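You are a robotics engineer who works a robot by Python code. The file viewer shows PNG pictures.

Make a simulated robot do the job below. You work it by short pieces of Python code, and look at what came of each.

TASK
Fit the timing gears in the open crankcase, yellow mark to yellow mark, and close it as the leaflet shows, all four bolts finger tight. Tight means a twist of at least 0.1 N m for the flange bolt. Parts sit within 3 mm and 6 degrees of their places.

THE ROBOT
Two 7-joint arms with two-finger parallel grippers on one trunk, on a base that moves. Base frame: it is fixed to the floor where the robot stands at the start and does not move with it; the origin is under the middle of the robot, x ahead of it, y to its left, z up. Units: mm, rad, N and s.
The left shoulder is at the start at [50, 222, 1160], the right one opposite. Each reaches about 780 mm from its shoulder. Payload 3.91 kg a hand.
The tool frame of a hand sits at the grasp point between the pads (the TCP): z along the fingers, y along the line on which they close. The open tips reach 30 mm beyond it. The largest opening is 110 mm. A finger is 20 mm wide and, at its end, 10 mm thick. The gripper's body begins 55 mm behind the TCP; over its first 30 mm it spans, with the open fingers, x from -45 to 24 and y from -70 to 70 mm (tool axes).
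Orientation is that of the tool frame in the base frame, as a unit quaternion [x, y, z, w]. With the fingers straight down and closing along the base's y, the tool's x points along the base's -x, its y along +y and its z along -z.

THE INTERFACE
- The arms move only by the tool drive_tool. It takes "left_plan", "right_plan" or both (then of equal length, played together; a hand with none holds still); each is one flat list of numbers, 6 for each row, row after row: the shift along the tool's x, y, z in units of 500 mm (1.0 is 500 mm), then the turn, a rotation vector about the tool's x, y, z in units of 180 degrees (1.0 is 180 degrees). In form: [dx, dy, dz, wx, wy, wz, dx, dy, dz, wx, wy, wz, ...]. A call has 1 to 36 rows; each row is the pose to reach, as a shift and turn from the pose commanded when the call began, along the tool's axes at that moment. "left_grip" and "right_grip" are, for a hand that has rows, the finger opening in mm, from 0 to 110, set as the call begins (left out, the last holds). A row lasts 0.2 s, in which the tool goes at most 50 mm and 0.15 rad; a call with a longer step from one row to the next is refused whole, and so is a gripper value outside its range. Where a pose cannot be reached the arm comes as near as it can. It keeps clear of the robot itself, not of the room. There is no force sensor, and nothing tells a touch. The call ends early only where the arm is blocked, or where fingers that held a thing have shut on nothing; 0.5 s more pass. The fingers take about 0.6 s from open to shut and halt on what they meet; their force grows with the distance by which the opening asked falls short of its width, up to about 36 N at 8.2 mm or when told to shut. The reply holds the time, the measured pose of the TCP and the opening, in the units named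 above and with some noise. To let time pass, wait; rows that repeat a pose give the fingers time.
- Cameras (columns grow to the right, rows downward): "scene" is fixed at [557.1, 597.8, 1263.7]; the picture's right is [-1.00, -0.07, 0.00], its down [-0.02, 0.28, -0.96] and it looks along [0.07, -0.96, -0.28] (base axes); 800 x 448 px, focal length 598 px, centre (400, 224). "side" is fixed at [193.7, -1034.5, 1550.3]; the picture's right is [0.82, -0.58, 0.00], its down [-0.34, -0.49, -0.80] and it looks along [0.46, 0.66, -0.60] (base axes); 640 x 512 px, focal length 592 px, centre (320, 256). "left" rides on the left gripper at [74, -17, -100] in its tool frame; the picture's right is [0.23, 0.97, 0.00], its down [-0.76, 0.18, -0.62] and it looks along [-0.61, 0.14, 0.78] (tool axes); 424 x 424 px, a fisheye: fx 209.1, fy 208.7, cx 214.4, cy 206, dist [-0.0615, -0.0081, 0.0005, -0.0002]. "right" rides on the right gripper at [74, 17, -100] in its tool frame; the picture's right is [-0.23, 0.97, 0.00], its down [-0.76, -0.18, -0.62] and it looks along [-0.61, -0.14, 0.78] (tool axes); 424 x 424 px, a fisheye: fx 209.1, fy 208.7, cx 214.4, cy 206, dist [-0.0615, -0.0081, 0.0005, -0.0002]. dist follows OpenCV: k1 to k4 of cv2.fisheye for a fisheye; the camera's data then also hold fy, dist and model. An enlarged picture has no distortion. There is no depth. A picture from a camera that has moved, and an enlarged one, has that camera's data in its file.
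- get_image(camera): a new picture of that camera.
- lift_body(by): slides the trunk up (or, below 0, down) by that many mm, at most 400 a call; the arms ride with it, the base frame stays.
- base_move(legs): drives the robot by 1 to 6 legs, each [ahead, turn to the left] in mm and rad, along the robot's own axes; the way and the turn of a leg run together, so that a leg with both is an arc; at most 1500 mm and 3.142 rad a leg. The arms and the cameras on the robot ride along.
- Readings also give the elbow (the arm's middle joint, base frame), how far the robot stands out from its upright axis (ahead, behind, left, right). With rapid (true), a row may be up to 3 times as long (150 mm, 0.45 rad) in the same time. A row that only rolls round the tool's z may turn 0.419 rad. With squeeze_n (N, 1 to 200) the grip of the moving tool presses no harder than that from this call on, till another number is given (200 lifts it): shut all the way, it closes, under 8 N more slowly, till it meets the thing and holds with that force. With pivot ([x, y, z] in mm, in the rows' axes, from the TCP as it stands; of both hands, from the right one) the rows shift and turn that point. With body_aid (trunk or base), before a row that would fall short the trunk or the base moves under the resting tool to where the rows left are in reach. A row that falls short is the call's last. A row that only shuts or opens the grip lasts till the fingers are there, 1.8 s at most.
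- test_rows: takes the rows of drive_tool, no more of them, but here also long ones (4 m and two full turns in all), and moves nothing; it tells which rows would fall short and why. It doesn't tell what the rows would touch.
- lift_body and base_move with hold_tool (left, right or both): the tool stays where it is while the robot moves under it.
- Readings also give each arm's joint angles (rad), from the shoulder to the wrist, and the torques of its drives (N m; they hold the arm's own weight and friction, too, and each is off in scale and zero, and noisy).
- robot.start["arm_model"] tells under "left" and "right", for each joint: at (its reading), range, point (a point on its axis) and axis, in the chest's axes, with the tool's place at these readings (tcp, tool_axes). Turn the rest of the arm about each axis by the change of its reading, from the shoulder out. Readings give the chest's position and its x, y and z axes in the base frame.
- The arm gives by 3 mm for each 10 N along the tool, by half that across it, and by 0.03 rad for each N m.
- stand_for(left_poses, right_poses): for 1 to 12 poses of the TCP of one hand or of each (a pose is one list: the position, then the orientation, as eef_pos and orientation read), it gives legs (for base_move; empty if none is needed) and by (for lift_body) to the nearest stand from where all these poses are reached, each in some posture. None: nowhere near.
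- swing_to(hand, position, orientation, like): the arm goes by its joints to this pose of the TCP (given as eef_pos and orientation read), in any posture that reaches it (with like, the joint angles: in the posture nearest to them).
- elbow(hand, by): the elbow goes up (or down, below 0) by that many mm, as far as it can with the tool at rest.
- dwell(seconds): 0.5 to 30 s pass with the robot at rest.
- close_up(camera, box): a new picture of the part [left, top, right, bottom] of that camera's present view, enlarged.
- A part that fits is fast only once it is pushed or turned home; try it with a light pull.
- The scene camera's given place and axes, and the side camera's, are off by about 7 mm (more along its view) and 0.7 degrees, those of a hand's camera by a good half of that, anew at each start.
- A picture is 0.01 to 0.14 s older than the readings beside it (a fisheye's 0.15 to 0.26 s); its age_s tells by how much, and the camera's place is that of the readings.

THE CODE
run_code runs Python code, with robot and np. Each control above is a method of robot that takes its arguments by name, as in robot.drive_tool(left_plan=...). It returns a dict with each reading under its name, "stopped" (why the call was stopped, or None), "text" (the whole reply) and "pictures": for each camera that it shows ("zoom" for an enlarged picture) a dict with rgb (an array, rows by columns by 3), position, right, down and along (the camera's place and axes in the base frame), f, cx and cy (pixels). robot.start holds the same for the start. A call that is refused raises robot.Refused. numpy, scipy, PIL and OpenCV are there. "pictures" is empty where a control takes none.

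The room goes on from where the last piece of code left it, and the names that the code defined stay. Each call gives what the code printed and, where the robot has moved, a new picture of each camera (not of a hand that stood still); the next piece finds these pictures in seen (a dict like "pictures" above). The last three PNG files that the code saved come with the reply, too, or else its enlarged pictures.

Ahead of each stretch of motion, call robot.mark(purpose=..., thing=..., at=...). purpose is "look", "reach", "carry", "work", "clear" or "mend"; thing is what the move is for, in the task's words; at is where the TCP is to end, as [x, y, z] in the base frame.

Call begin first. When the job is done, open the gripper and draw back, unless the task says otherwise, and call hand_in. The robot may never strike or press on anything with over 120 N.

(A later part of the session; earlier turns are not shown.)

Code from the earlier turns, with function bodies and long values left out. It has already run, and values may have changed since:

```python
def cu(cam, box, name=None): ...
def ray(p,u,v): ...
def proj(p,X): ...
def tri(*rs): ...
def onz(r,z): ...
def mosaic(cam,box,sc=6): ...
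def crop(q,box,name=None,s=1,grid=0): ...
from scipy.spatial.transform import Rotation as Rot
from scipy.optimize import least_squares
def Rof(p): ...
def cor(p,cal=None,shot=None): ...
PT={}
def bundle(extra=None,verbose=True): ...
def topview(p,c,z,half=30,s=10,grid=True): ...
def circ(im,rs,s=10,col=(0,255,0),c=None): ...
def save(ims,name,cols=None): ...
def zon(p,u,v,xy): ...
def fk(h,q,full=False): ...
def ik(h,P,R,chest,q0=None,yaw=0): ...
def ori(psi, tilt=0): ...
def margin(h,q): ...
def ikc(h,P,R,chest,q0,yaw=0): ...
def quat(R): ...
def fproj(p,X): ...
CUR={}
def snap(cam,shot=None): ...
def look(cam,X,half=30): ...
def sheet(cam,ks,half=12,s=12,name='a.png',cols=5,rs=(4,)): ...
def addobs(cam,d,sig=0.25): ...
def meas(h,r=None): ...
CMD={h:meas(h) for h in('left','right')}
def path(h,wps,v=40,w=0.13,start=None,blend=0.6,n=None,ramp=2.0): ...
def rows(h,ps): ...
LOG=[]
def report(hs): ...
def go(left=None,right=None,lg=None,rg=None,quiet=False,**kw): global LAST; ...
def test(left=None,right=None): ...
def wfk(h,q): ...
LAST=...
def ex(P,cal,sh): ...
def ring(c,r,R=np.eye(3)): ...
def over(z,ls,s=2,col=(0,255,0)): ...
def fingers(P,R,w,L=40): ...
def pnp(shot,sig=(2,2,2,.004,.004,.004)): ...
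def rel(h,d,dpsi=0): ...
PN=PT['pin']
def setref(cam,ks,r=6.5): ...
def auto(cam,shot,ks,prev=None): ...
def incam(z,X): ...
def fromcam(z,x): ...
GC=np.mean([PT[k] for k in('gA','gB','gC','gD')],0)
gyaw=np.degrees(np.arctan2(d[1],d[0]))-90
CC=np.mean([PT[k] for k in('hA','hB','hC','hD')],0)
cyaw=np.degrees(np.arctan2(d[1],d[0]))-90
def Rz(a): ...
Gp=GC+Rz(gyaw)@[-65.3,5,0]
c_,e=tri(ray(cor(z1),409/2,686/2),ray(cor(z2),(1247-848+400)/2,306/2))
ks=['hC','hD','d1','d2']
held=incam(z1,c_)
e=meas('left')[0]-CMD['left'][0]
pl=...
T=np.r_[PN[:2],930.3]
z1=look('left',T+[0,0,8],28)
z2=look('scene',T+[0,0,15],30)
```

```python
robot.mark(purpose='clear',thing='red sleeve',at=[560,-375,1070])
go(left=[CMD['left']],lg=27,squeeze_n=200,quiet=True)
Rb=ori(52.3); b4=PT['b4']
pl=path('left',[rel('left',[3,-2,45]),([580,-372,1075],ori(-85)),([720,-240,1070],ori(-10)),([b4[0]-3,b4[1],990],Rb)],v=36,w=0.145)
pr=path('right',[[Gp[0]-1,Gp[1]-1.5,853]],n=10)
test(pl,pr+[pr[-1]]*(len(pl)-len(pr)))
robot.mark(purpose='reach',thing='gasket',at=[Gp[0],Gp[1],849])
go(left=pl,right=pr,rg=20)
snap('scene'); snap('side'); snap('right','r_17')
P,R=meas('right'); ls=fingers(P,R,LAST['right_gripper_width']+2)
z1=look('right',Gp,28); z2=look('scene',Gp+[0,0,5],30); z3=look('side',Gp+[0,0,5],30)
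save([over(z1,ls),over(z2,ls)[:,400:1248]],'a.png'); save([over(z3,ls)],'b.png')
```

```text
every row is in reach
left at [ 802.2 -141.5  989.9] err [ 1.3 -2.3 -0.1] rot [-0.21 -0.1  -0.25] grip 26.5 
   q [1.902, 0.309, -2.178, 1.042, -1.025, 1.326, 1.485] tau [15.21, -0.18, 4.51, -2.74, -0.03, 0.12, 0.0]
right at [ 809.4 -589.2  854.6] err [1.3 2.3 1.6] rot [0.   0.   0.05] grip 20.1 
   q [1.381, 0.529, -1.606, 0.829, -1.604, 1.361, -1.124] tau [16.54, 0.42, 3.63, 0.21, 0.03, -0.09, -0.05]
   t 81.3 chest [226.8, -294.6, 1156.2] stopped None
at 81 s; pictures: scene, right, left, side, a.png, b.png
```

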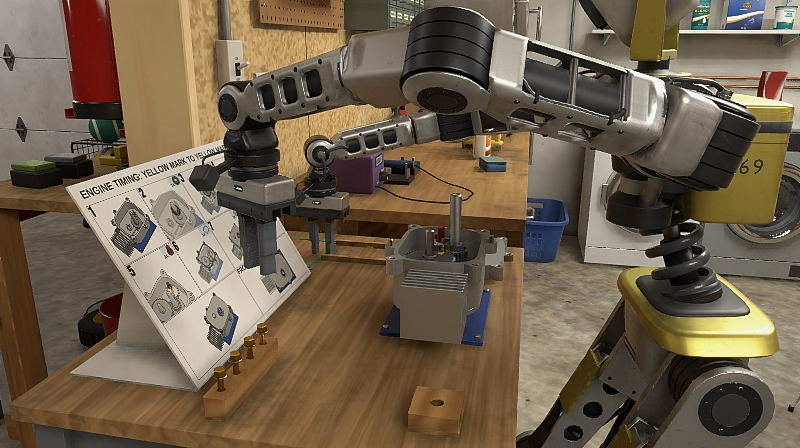

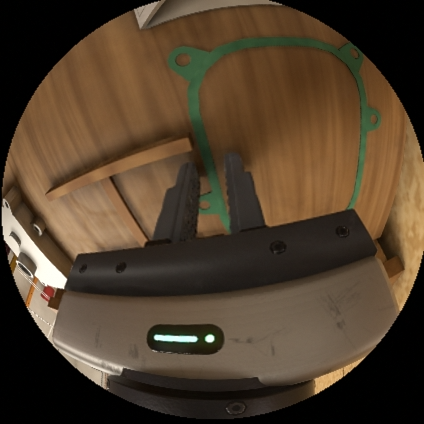

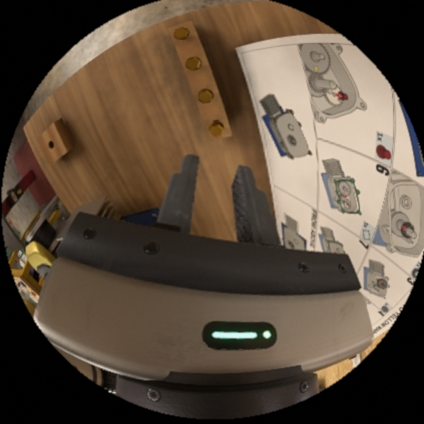

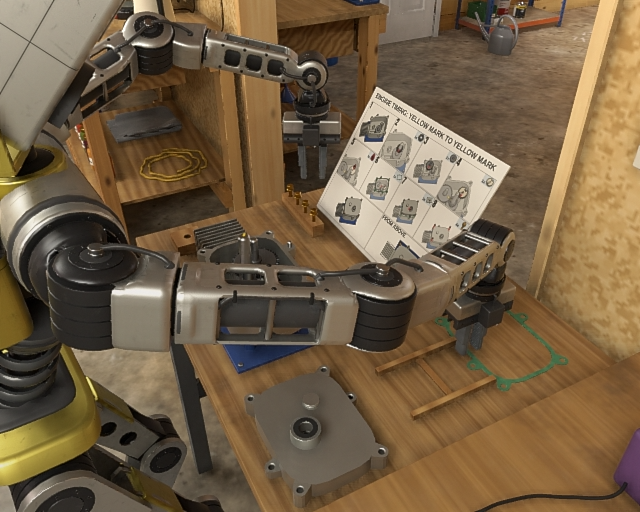

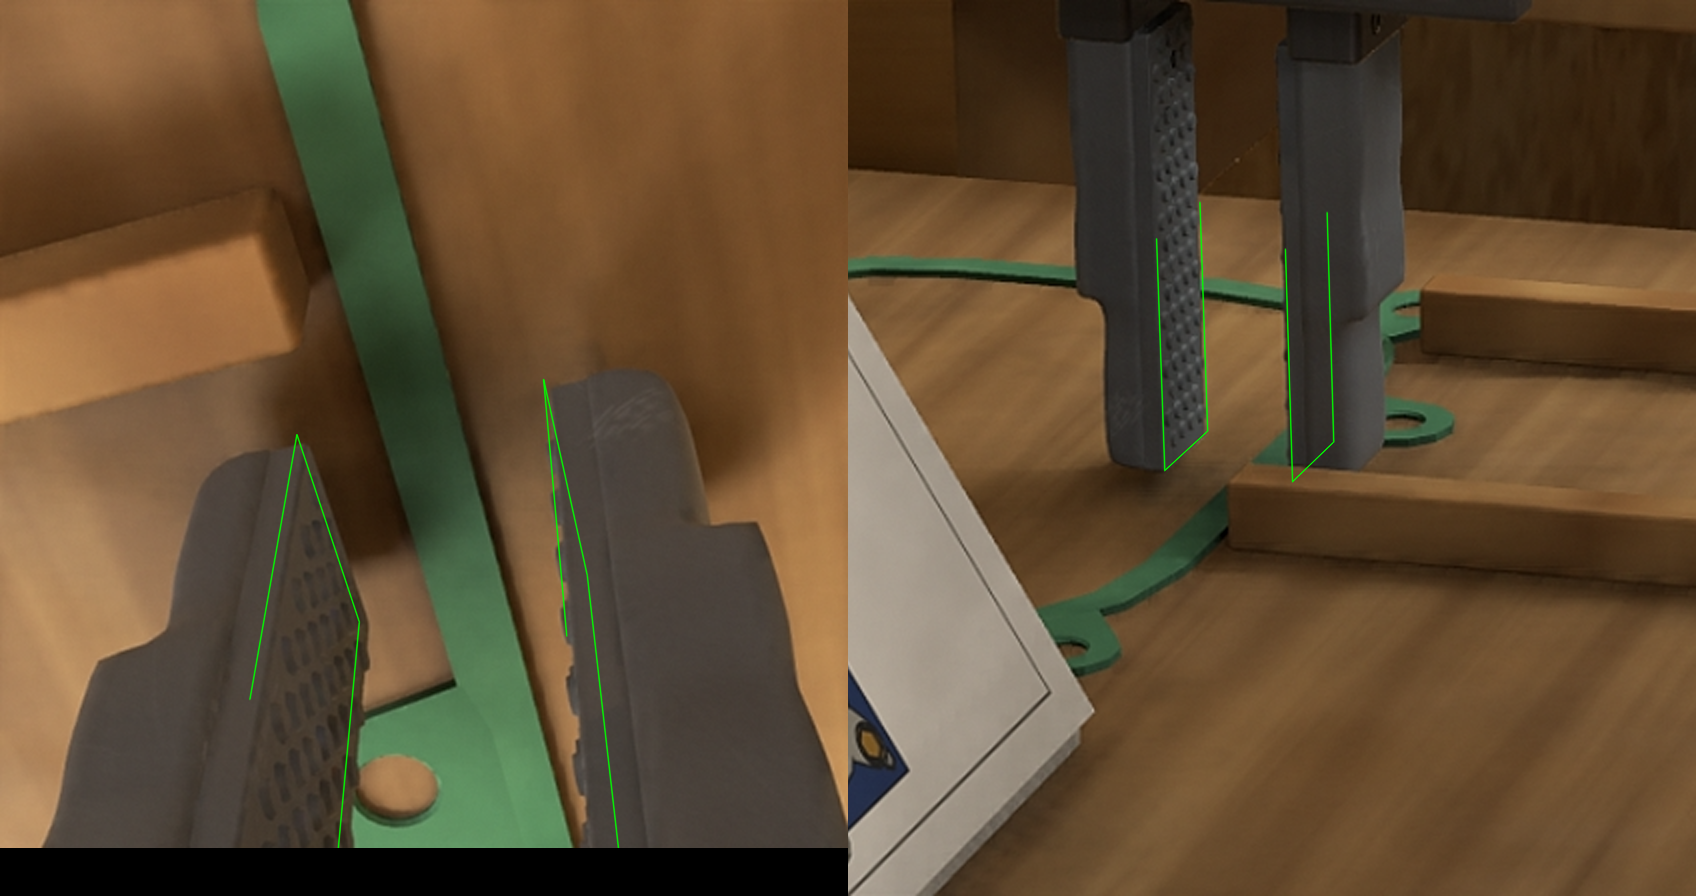

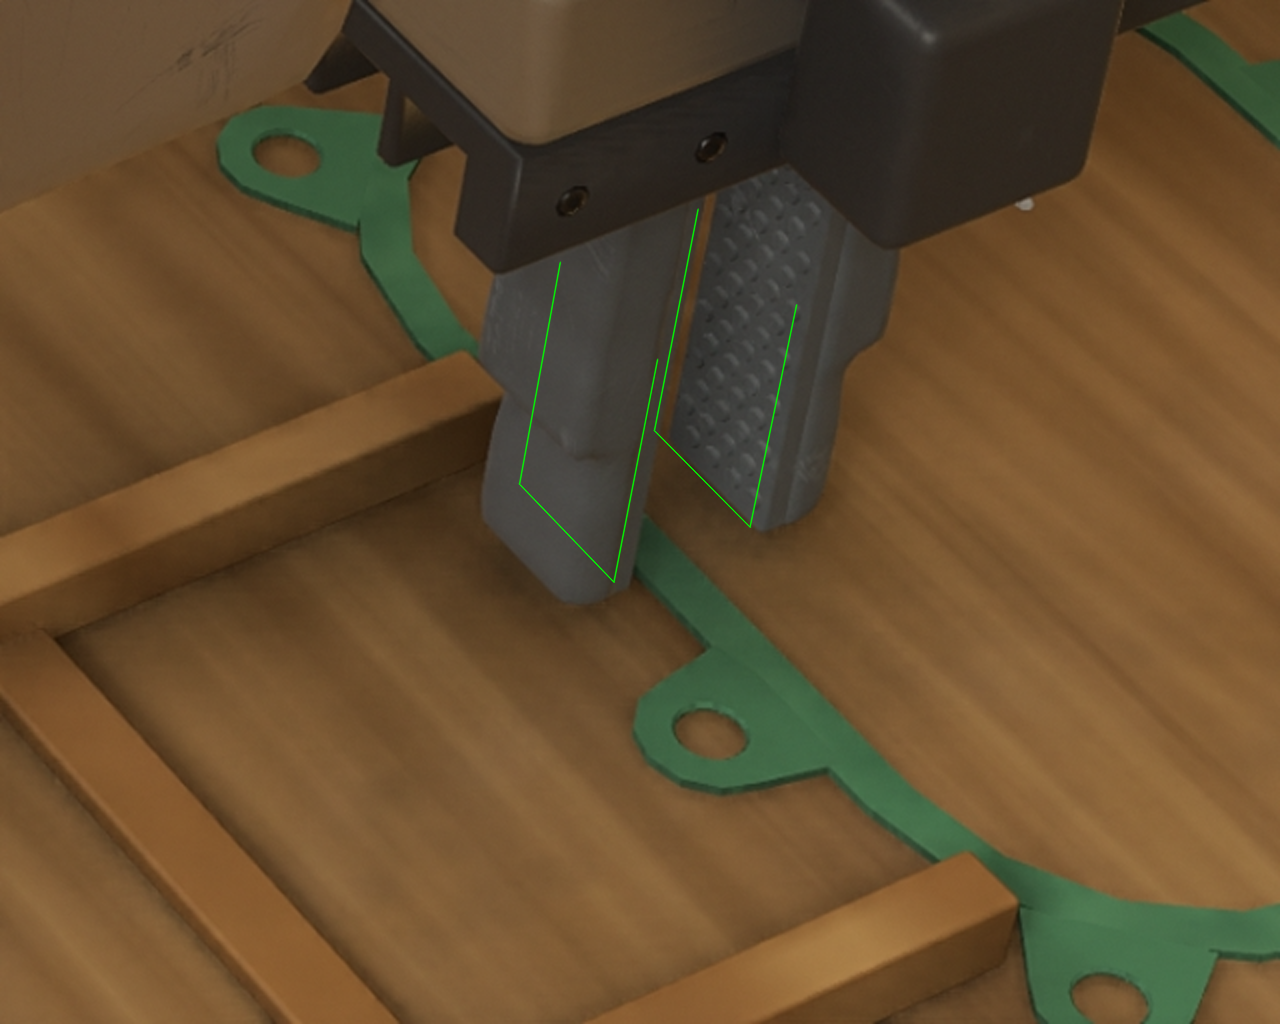

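```python
pr=path('right',[rel('right',[0,0,-6.8])],v=3); go(right=pr+[pr[-1]])
def fkpos(h,L=None):
    L=L or LAST; return np.array(L['chest axes']).T@fk(h,L[h+'_joint angles'])[0]+L['chest position']
print(fkpos('right',LOG[-2][0]),fkpos('right'))
snap('scene'); snap('side'); snap('right','r_18')
z1=look('right',Gp,20); z2=look('scene',Gp+[0,0,5],30); z3=look('side',Gp+[0,0,5],30)
save([over(z1,[]),over(z2,[])[:,400:1248],over(z3,[])[100:950,200:1050]],'a.png',2)
```

```text
right at [ 809.9 -589.7  848.9] err [1.8 1.8 2.7] rot [0.   0.   0.05] grip 20.1 
   q [1.372, 0.522, -1.606, 0.813, -1.606, 1.354, -1.133] tau [14.11, -0.05, 2.71, 0.44, 0.13, -0.27, -0.07]
   t 82.6 chest [225.7, -293.3, 1154.9] stopped None
[ 810.349 -591.229  855.286] [ 809.635 -591.025  849.36 ]
at 83 s; pictures: scene, right, side, a.png
```

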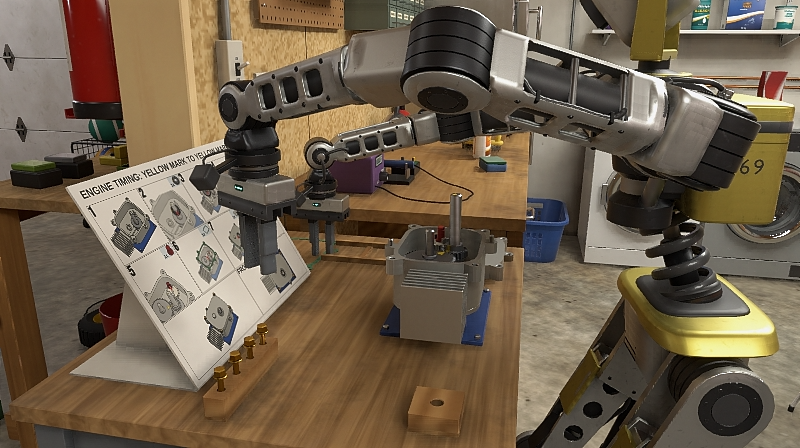

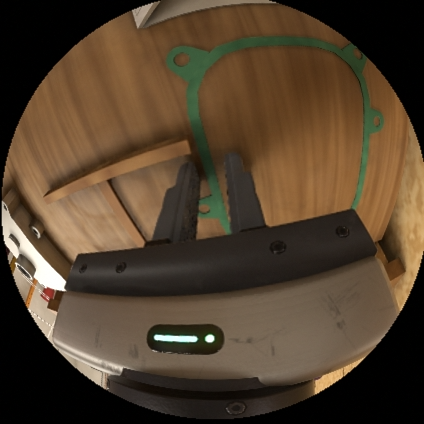

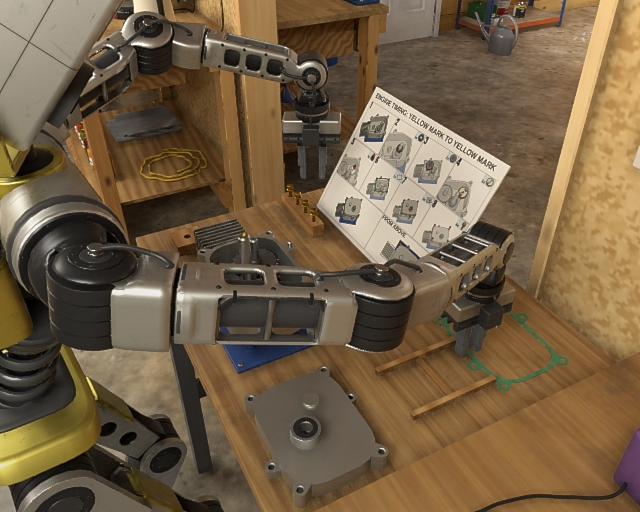

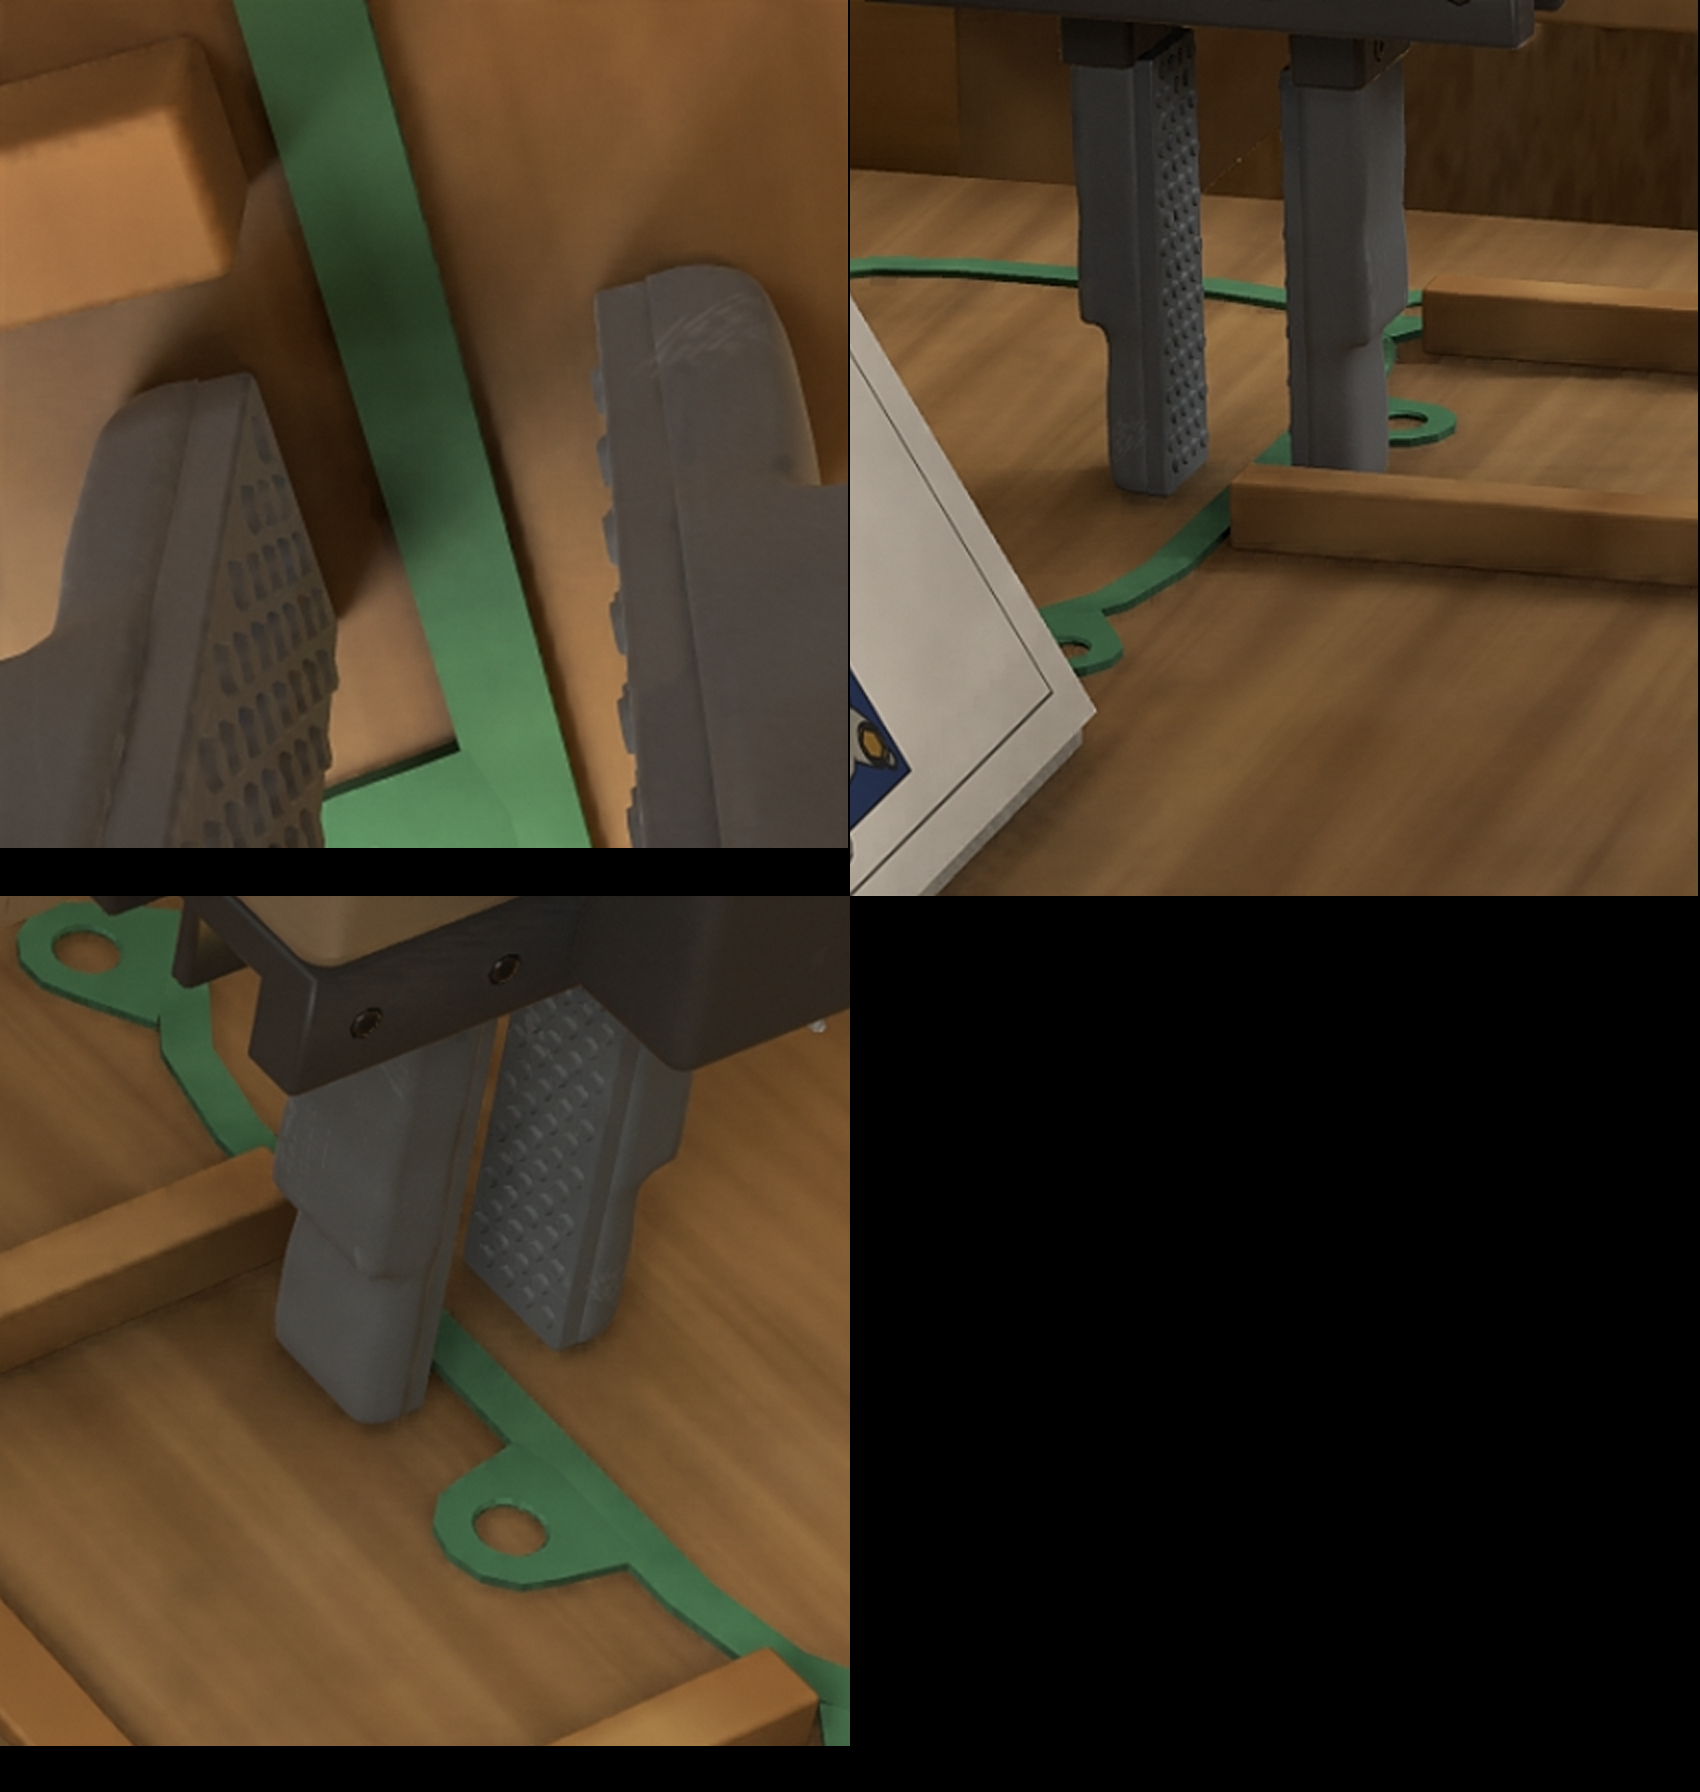

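```python
go(right=[CMD['right']],rg=0,squeeze_n=12)
if LAST['right_gripper_width']>3:
    robot.mark(purpose='carry',thing='gasket',at=[492,-309,975])
    pr=path('right',[rel('right',[0.5,0,14])],v=4); go(right=pr+[pr[-1]])
snap('scene'); snap('side'); snap('right','r_19')
z1=look('right',Gp+[0,0,12],20); z2=look('scene',Gp+[0,0,5],30); z3=look('side',GC+[0,0,5],90)
save([over(z1,[]),over(z2,[])[:,400:1248]],'a.png'); save([over(z3,[ring(PT[k]+[1,0,12.5],4.8) for k in('gA','gB','gC','gD','gd1','gd2')])],'b.png')
```

```text
right at [ 809.8 -590.   850. ] err [1.7 1.5 3.8] rot [ 0.07 -0.09  0.21] grip 6.2 
   q [1.372, 0.522, -1.606, 0.815, -1.604, 1.356, -1.133] tau [13.92, 1.08, 2.55, 0.12, -0.19, -0.4, -0.06]
   t 84.0 chest [225.6, -293.2, 1154.9] stopped None
right at [ 809.4 -589.5  860.6] err [0.8 2.  0.4] rot [ 0.07 -0.09  0.21] grip 6.3 
   q [1.391, 0.532, -1.602, 0.833, -1.602, 1.375, -1.129] tau [17.32, 1.03, 3.58, 0.37, 0.02, -0.02, -0.05]
   t 85.5 chest [226.4, -293.4, 1154.5] stopped None
at 86 s; pictures: scene, right, side, a.png, b.png
```

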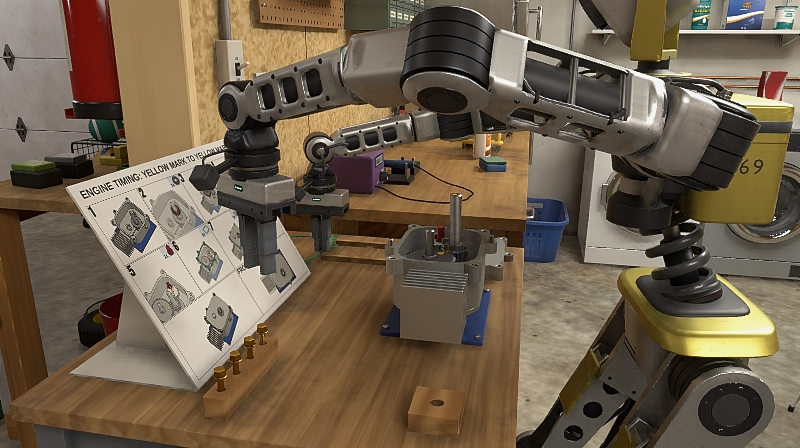

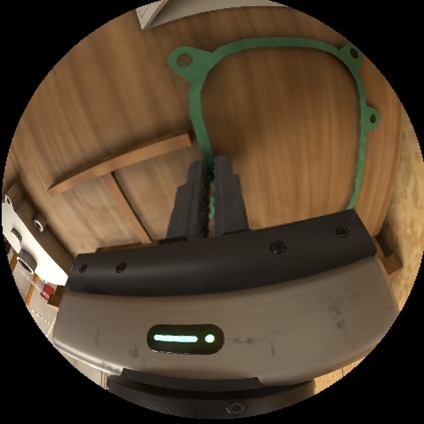

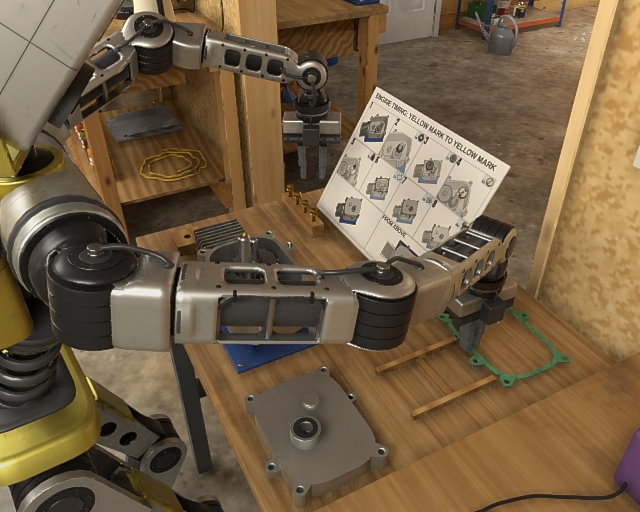

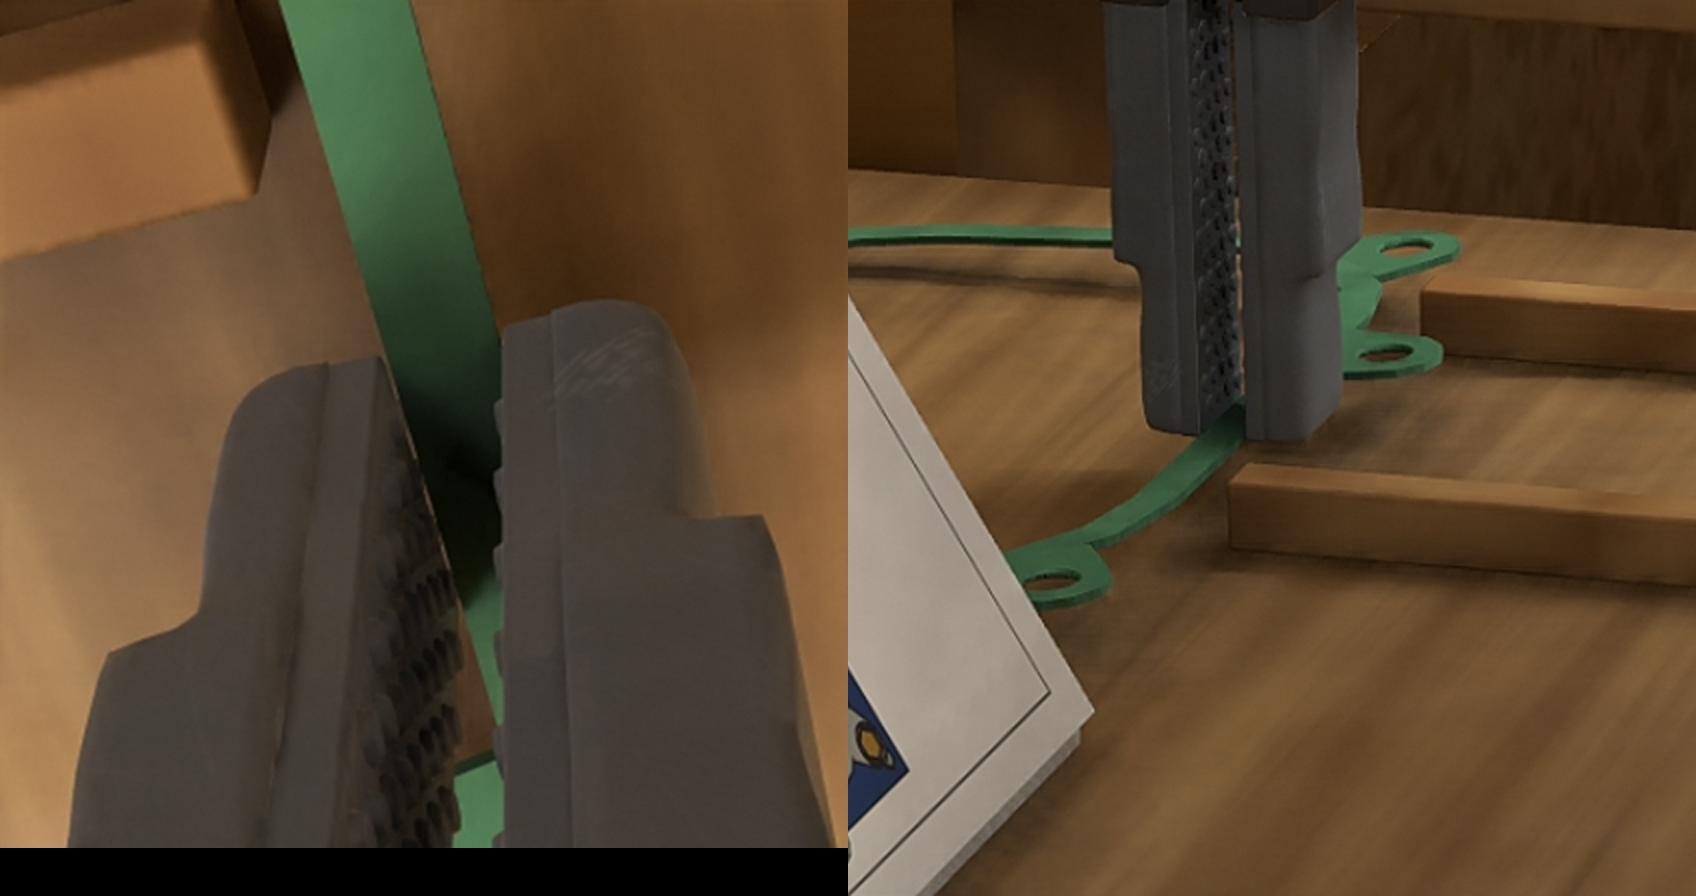

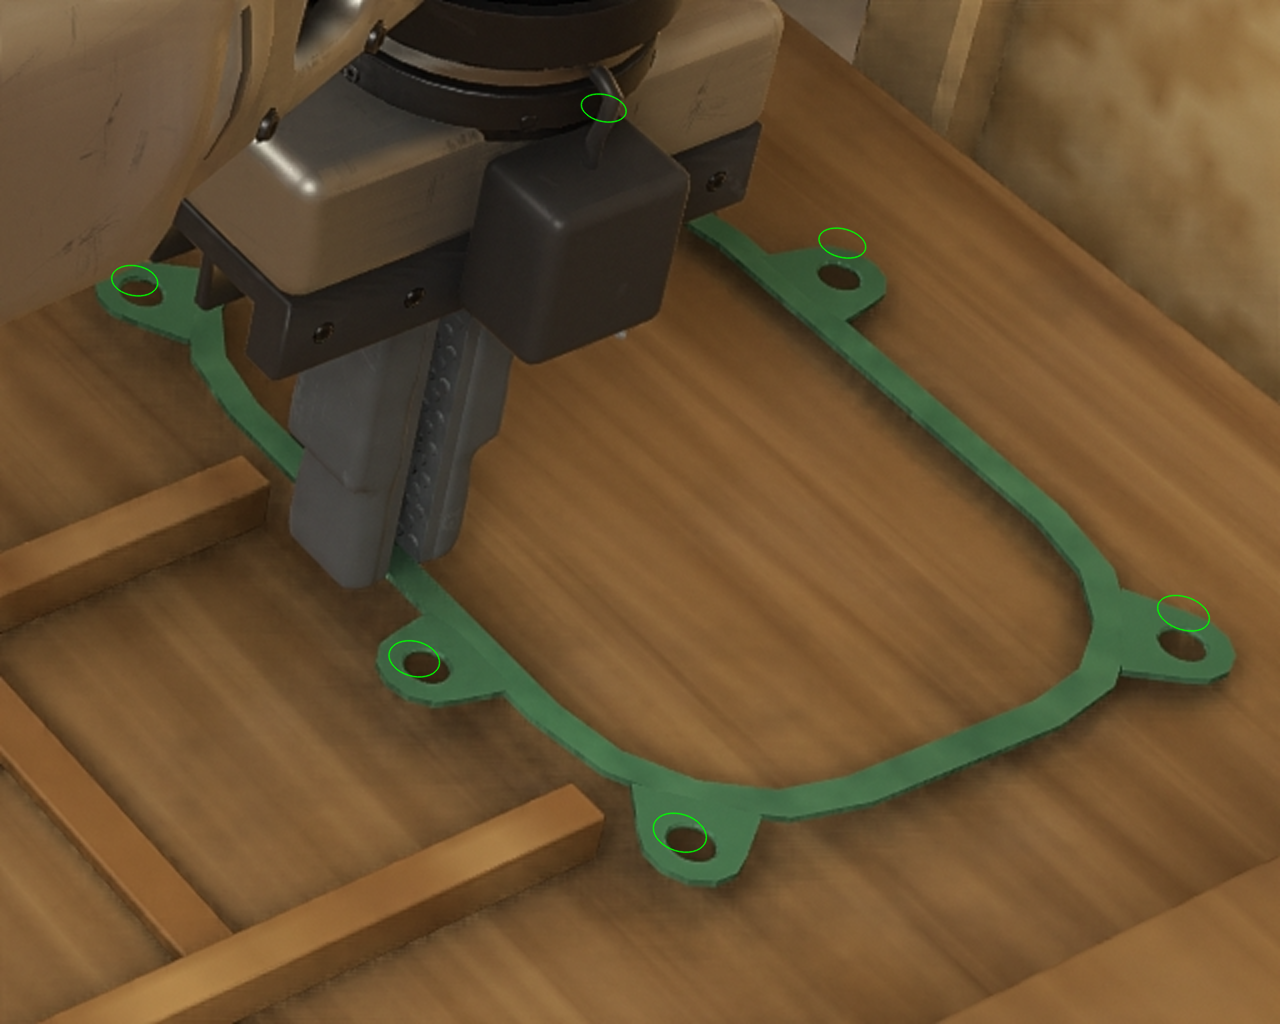

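```python
GM={k:Rz(-gyaw)@(PT[k]-GC) for k in('gA','gB','gC','gD','gd1','gd2')}
def rigid(model,obs,c0,yaw0,prior=None):
    def res(x):
        R=Rot.from_rotvec(x[3:]).as_matrix()@Rz(yaw0)
        r=[proj(cor(z),x[:3]+R@model[k])-[u,v] for z,k,u,v in obs]
        return np.concatenate(r)
    s=least_squares(res,np.r_[c0,0,0,0],x_scale=[1,1,1,.01,.01,.01]); x=s.x; R=Rot.from_rotvec(x[3:]).as_matrix()@Rz(yaw0)
    print('c',x[:3].round(2),'rot(uvw)',np.degrees(Rz(-yaw0)@x[3:]).round(2),'res',np.abs(s.fun).max().round(1))
    return x[:3],R
obs=[(z3,k,u/2,v/2) for k,u,v in[('gA',140,291),('gd1',425,668),('gD',689,842),('gC',1183,644),('gd2',838,275)]]+[(z2,k,(u-448)/2,v/2) for k,u,v in[('gD',1407,245),('gd1',1385,352),('gA',1052,578)]]
c_,R_=rigid(GM,obs,GC,gyaw); print({k:(c_+R_@m).round(1) for k,m in GM.items()})
za=z3
LAST=robot.dwell(seconds=1.0); report(['right'])
snap('side'); z3=look('side',GC+[0,0,5],90)
save([over(z3,[ring(c_+R_@m,4.8,R_) for m in GM.values()])],'b.png')
```

```text
c [ 874.58 -606.32  827.1 ] rot(uvw) [0.05 2.89 0.43] res 1.4
{'gA': array([ 825. , -512.1,  830.4]), 'gB': array([ 949.2, -530.5,  824. ]), 'gC': array([ 924.1, -700.5,  823.8]), 'gD': array([ 799.9, -682.2,  830.1]), 'gd1': array([ 792.3, -622.6,  831. ]), 'gd2': array([ 956.4, -590.2,  823.2])}
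right at [ 809.4 -589.5  860.5] err [0.8 2.  0.3] rot [ 0.07 -0.09  0.21] grip 6.3 
   q [1.391, 0.532, -1.604, 0.833, -1.602, 1.375, -1.129] tau [16.95, 0.52, 3.54, 0.47, 0.03, -0.06, -0.04]
   t 86.5 chest [226.4, -293.4, 1154.5] stopped None
at 87 s; pictures: scene, side, b.png
```

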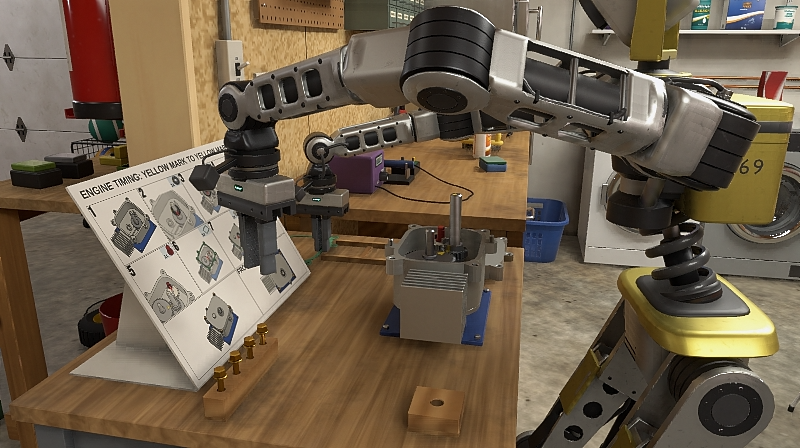

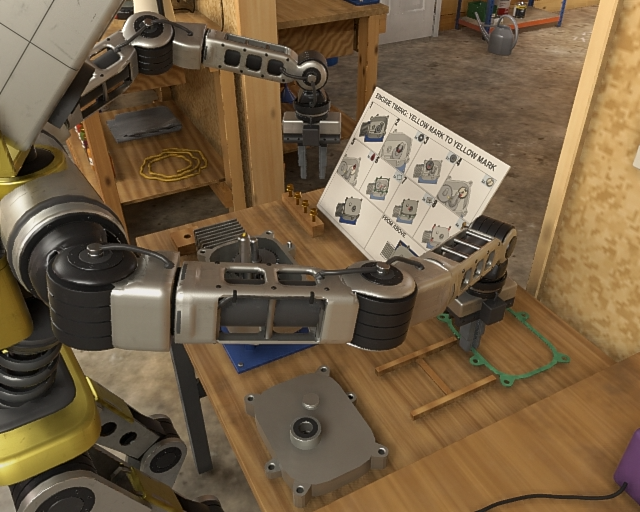

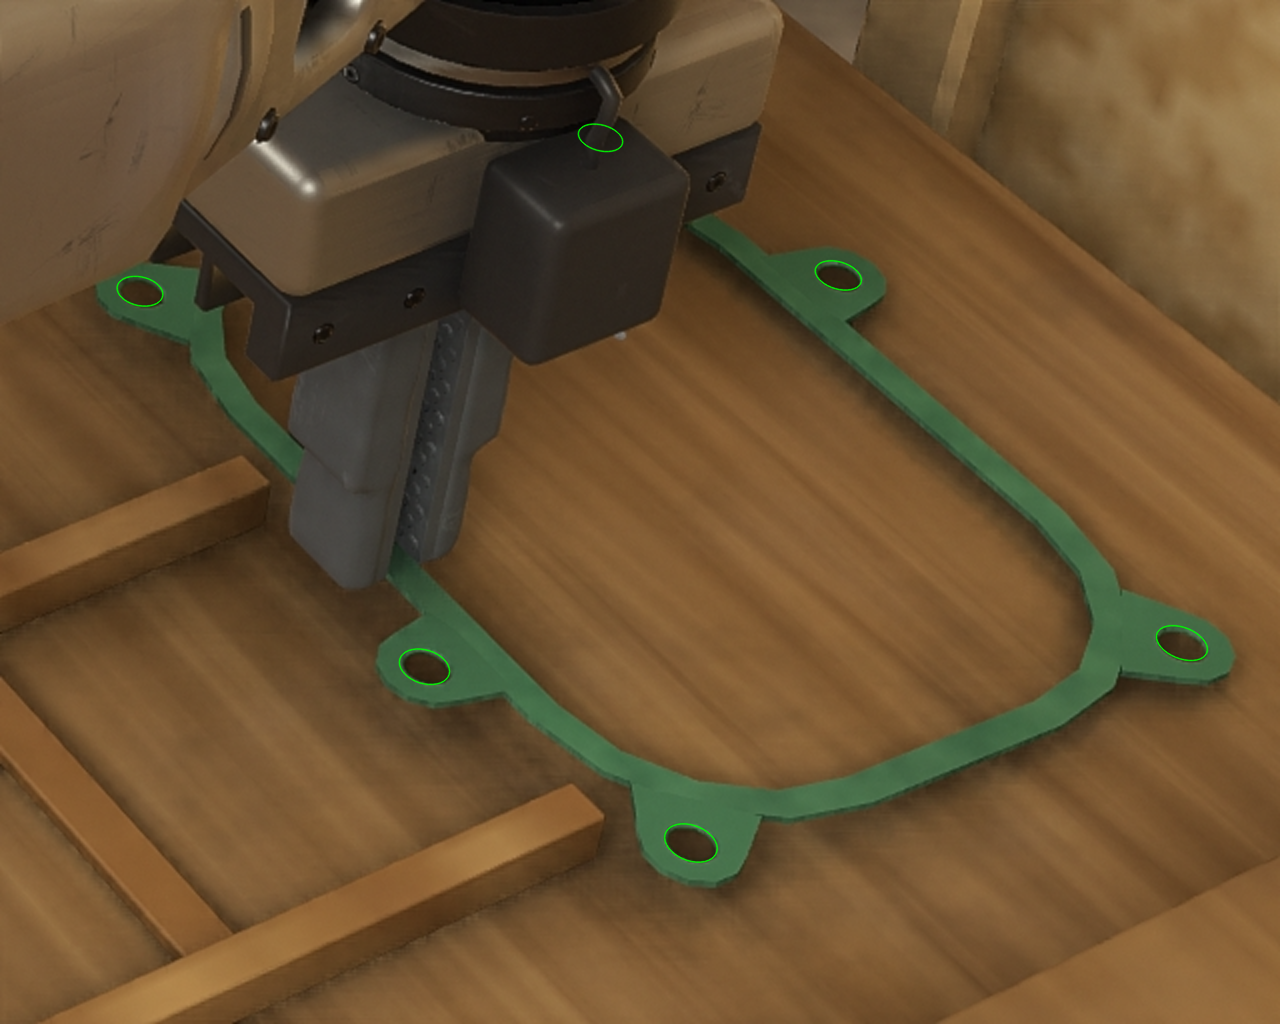

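```python
def handfor(h,c,R,ct,Rt):
    D=Rt@R.T; return (ct+D@(CMD[h][0]-c),D@CMD[h][1])
Pt,Rt=handfor('right',c_,R_,CC+[0,0,19],Rz(cyaw)); print(Pt)
pr=path('right',[rel('right',[-6,-3,45]),([690,-585,1030],Rt),([540,-420,1082],Rt),([Pt[0],Pt[1],1078],Rt),(Pt,Rt)],v=26,blend=1.2,ramp=3)
test(right=pr)
go(right=pr+[pr[-1]]*2)
snap('scene'); snap('side'); snap('right','r_20')
def gl(z): return [ring(CC+[0,0,z]+Rz(cyaw)@m,4.8) for m in GM.values()]
z2=look('scene',PT['d1']+[25,0,0],30); z3=look('scene',PT['d2']-[25,0,0],30)
save([over(z2,gl(19)),over(z3,gl(19))],'a.png',1)
zA=look('right',PT['hA']+[0,0,10],20); zB=look('right',PT['hB']+[0,0,10],24); zd=look('right',PT['d2']+[0,0,3],20); ze=look('right',PT['d1']+[0,0,3],20)
save([over(z,gl(19)) for z in(zA,zB,zd,ze)],'b.png',2)
```

```text
[ 488.628 -308.266  992.33 ]
every row is in reach
right at [ 490.9 -307.4  992.8] err [2.3 0.9 0.5] rot [0.33 0.02 0.04] grip 6.3 
   q [1.772, 0.281, -1.623, 2.22, -1.459, 1.478, 0.489] tau [11.08, 0.29, 4.53, -0.42, -0.04, 0.01, -0.05]
   t 92.6 chest [226.4, -293.4, 1154.0] stopped None
at 93 s; pictures: scene, right, side, a.png, b.png
```

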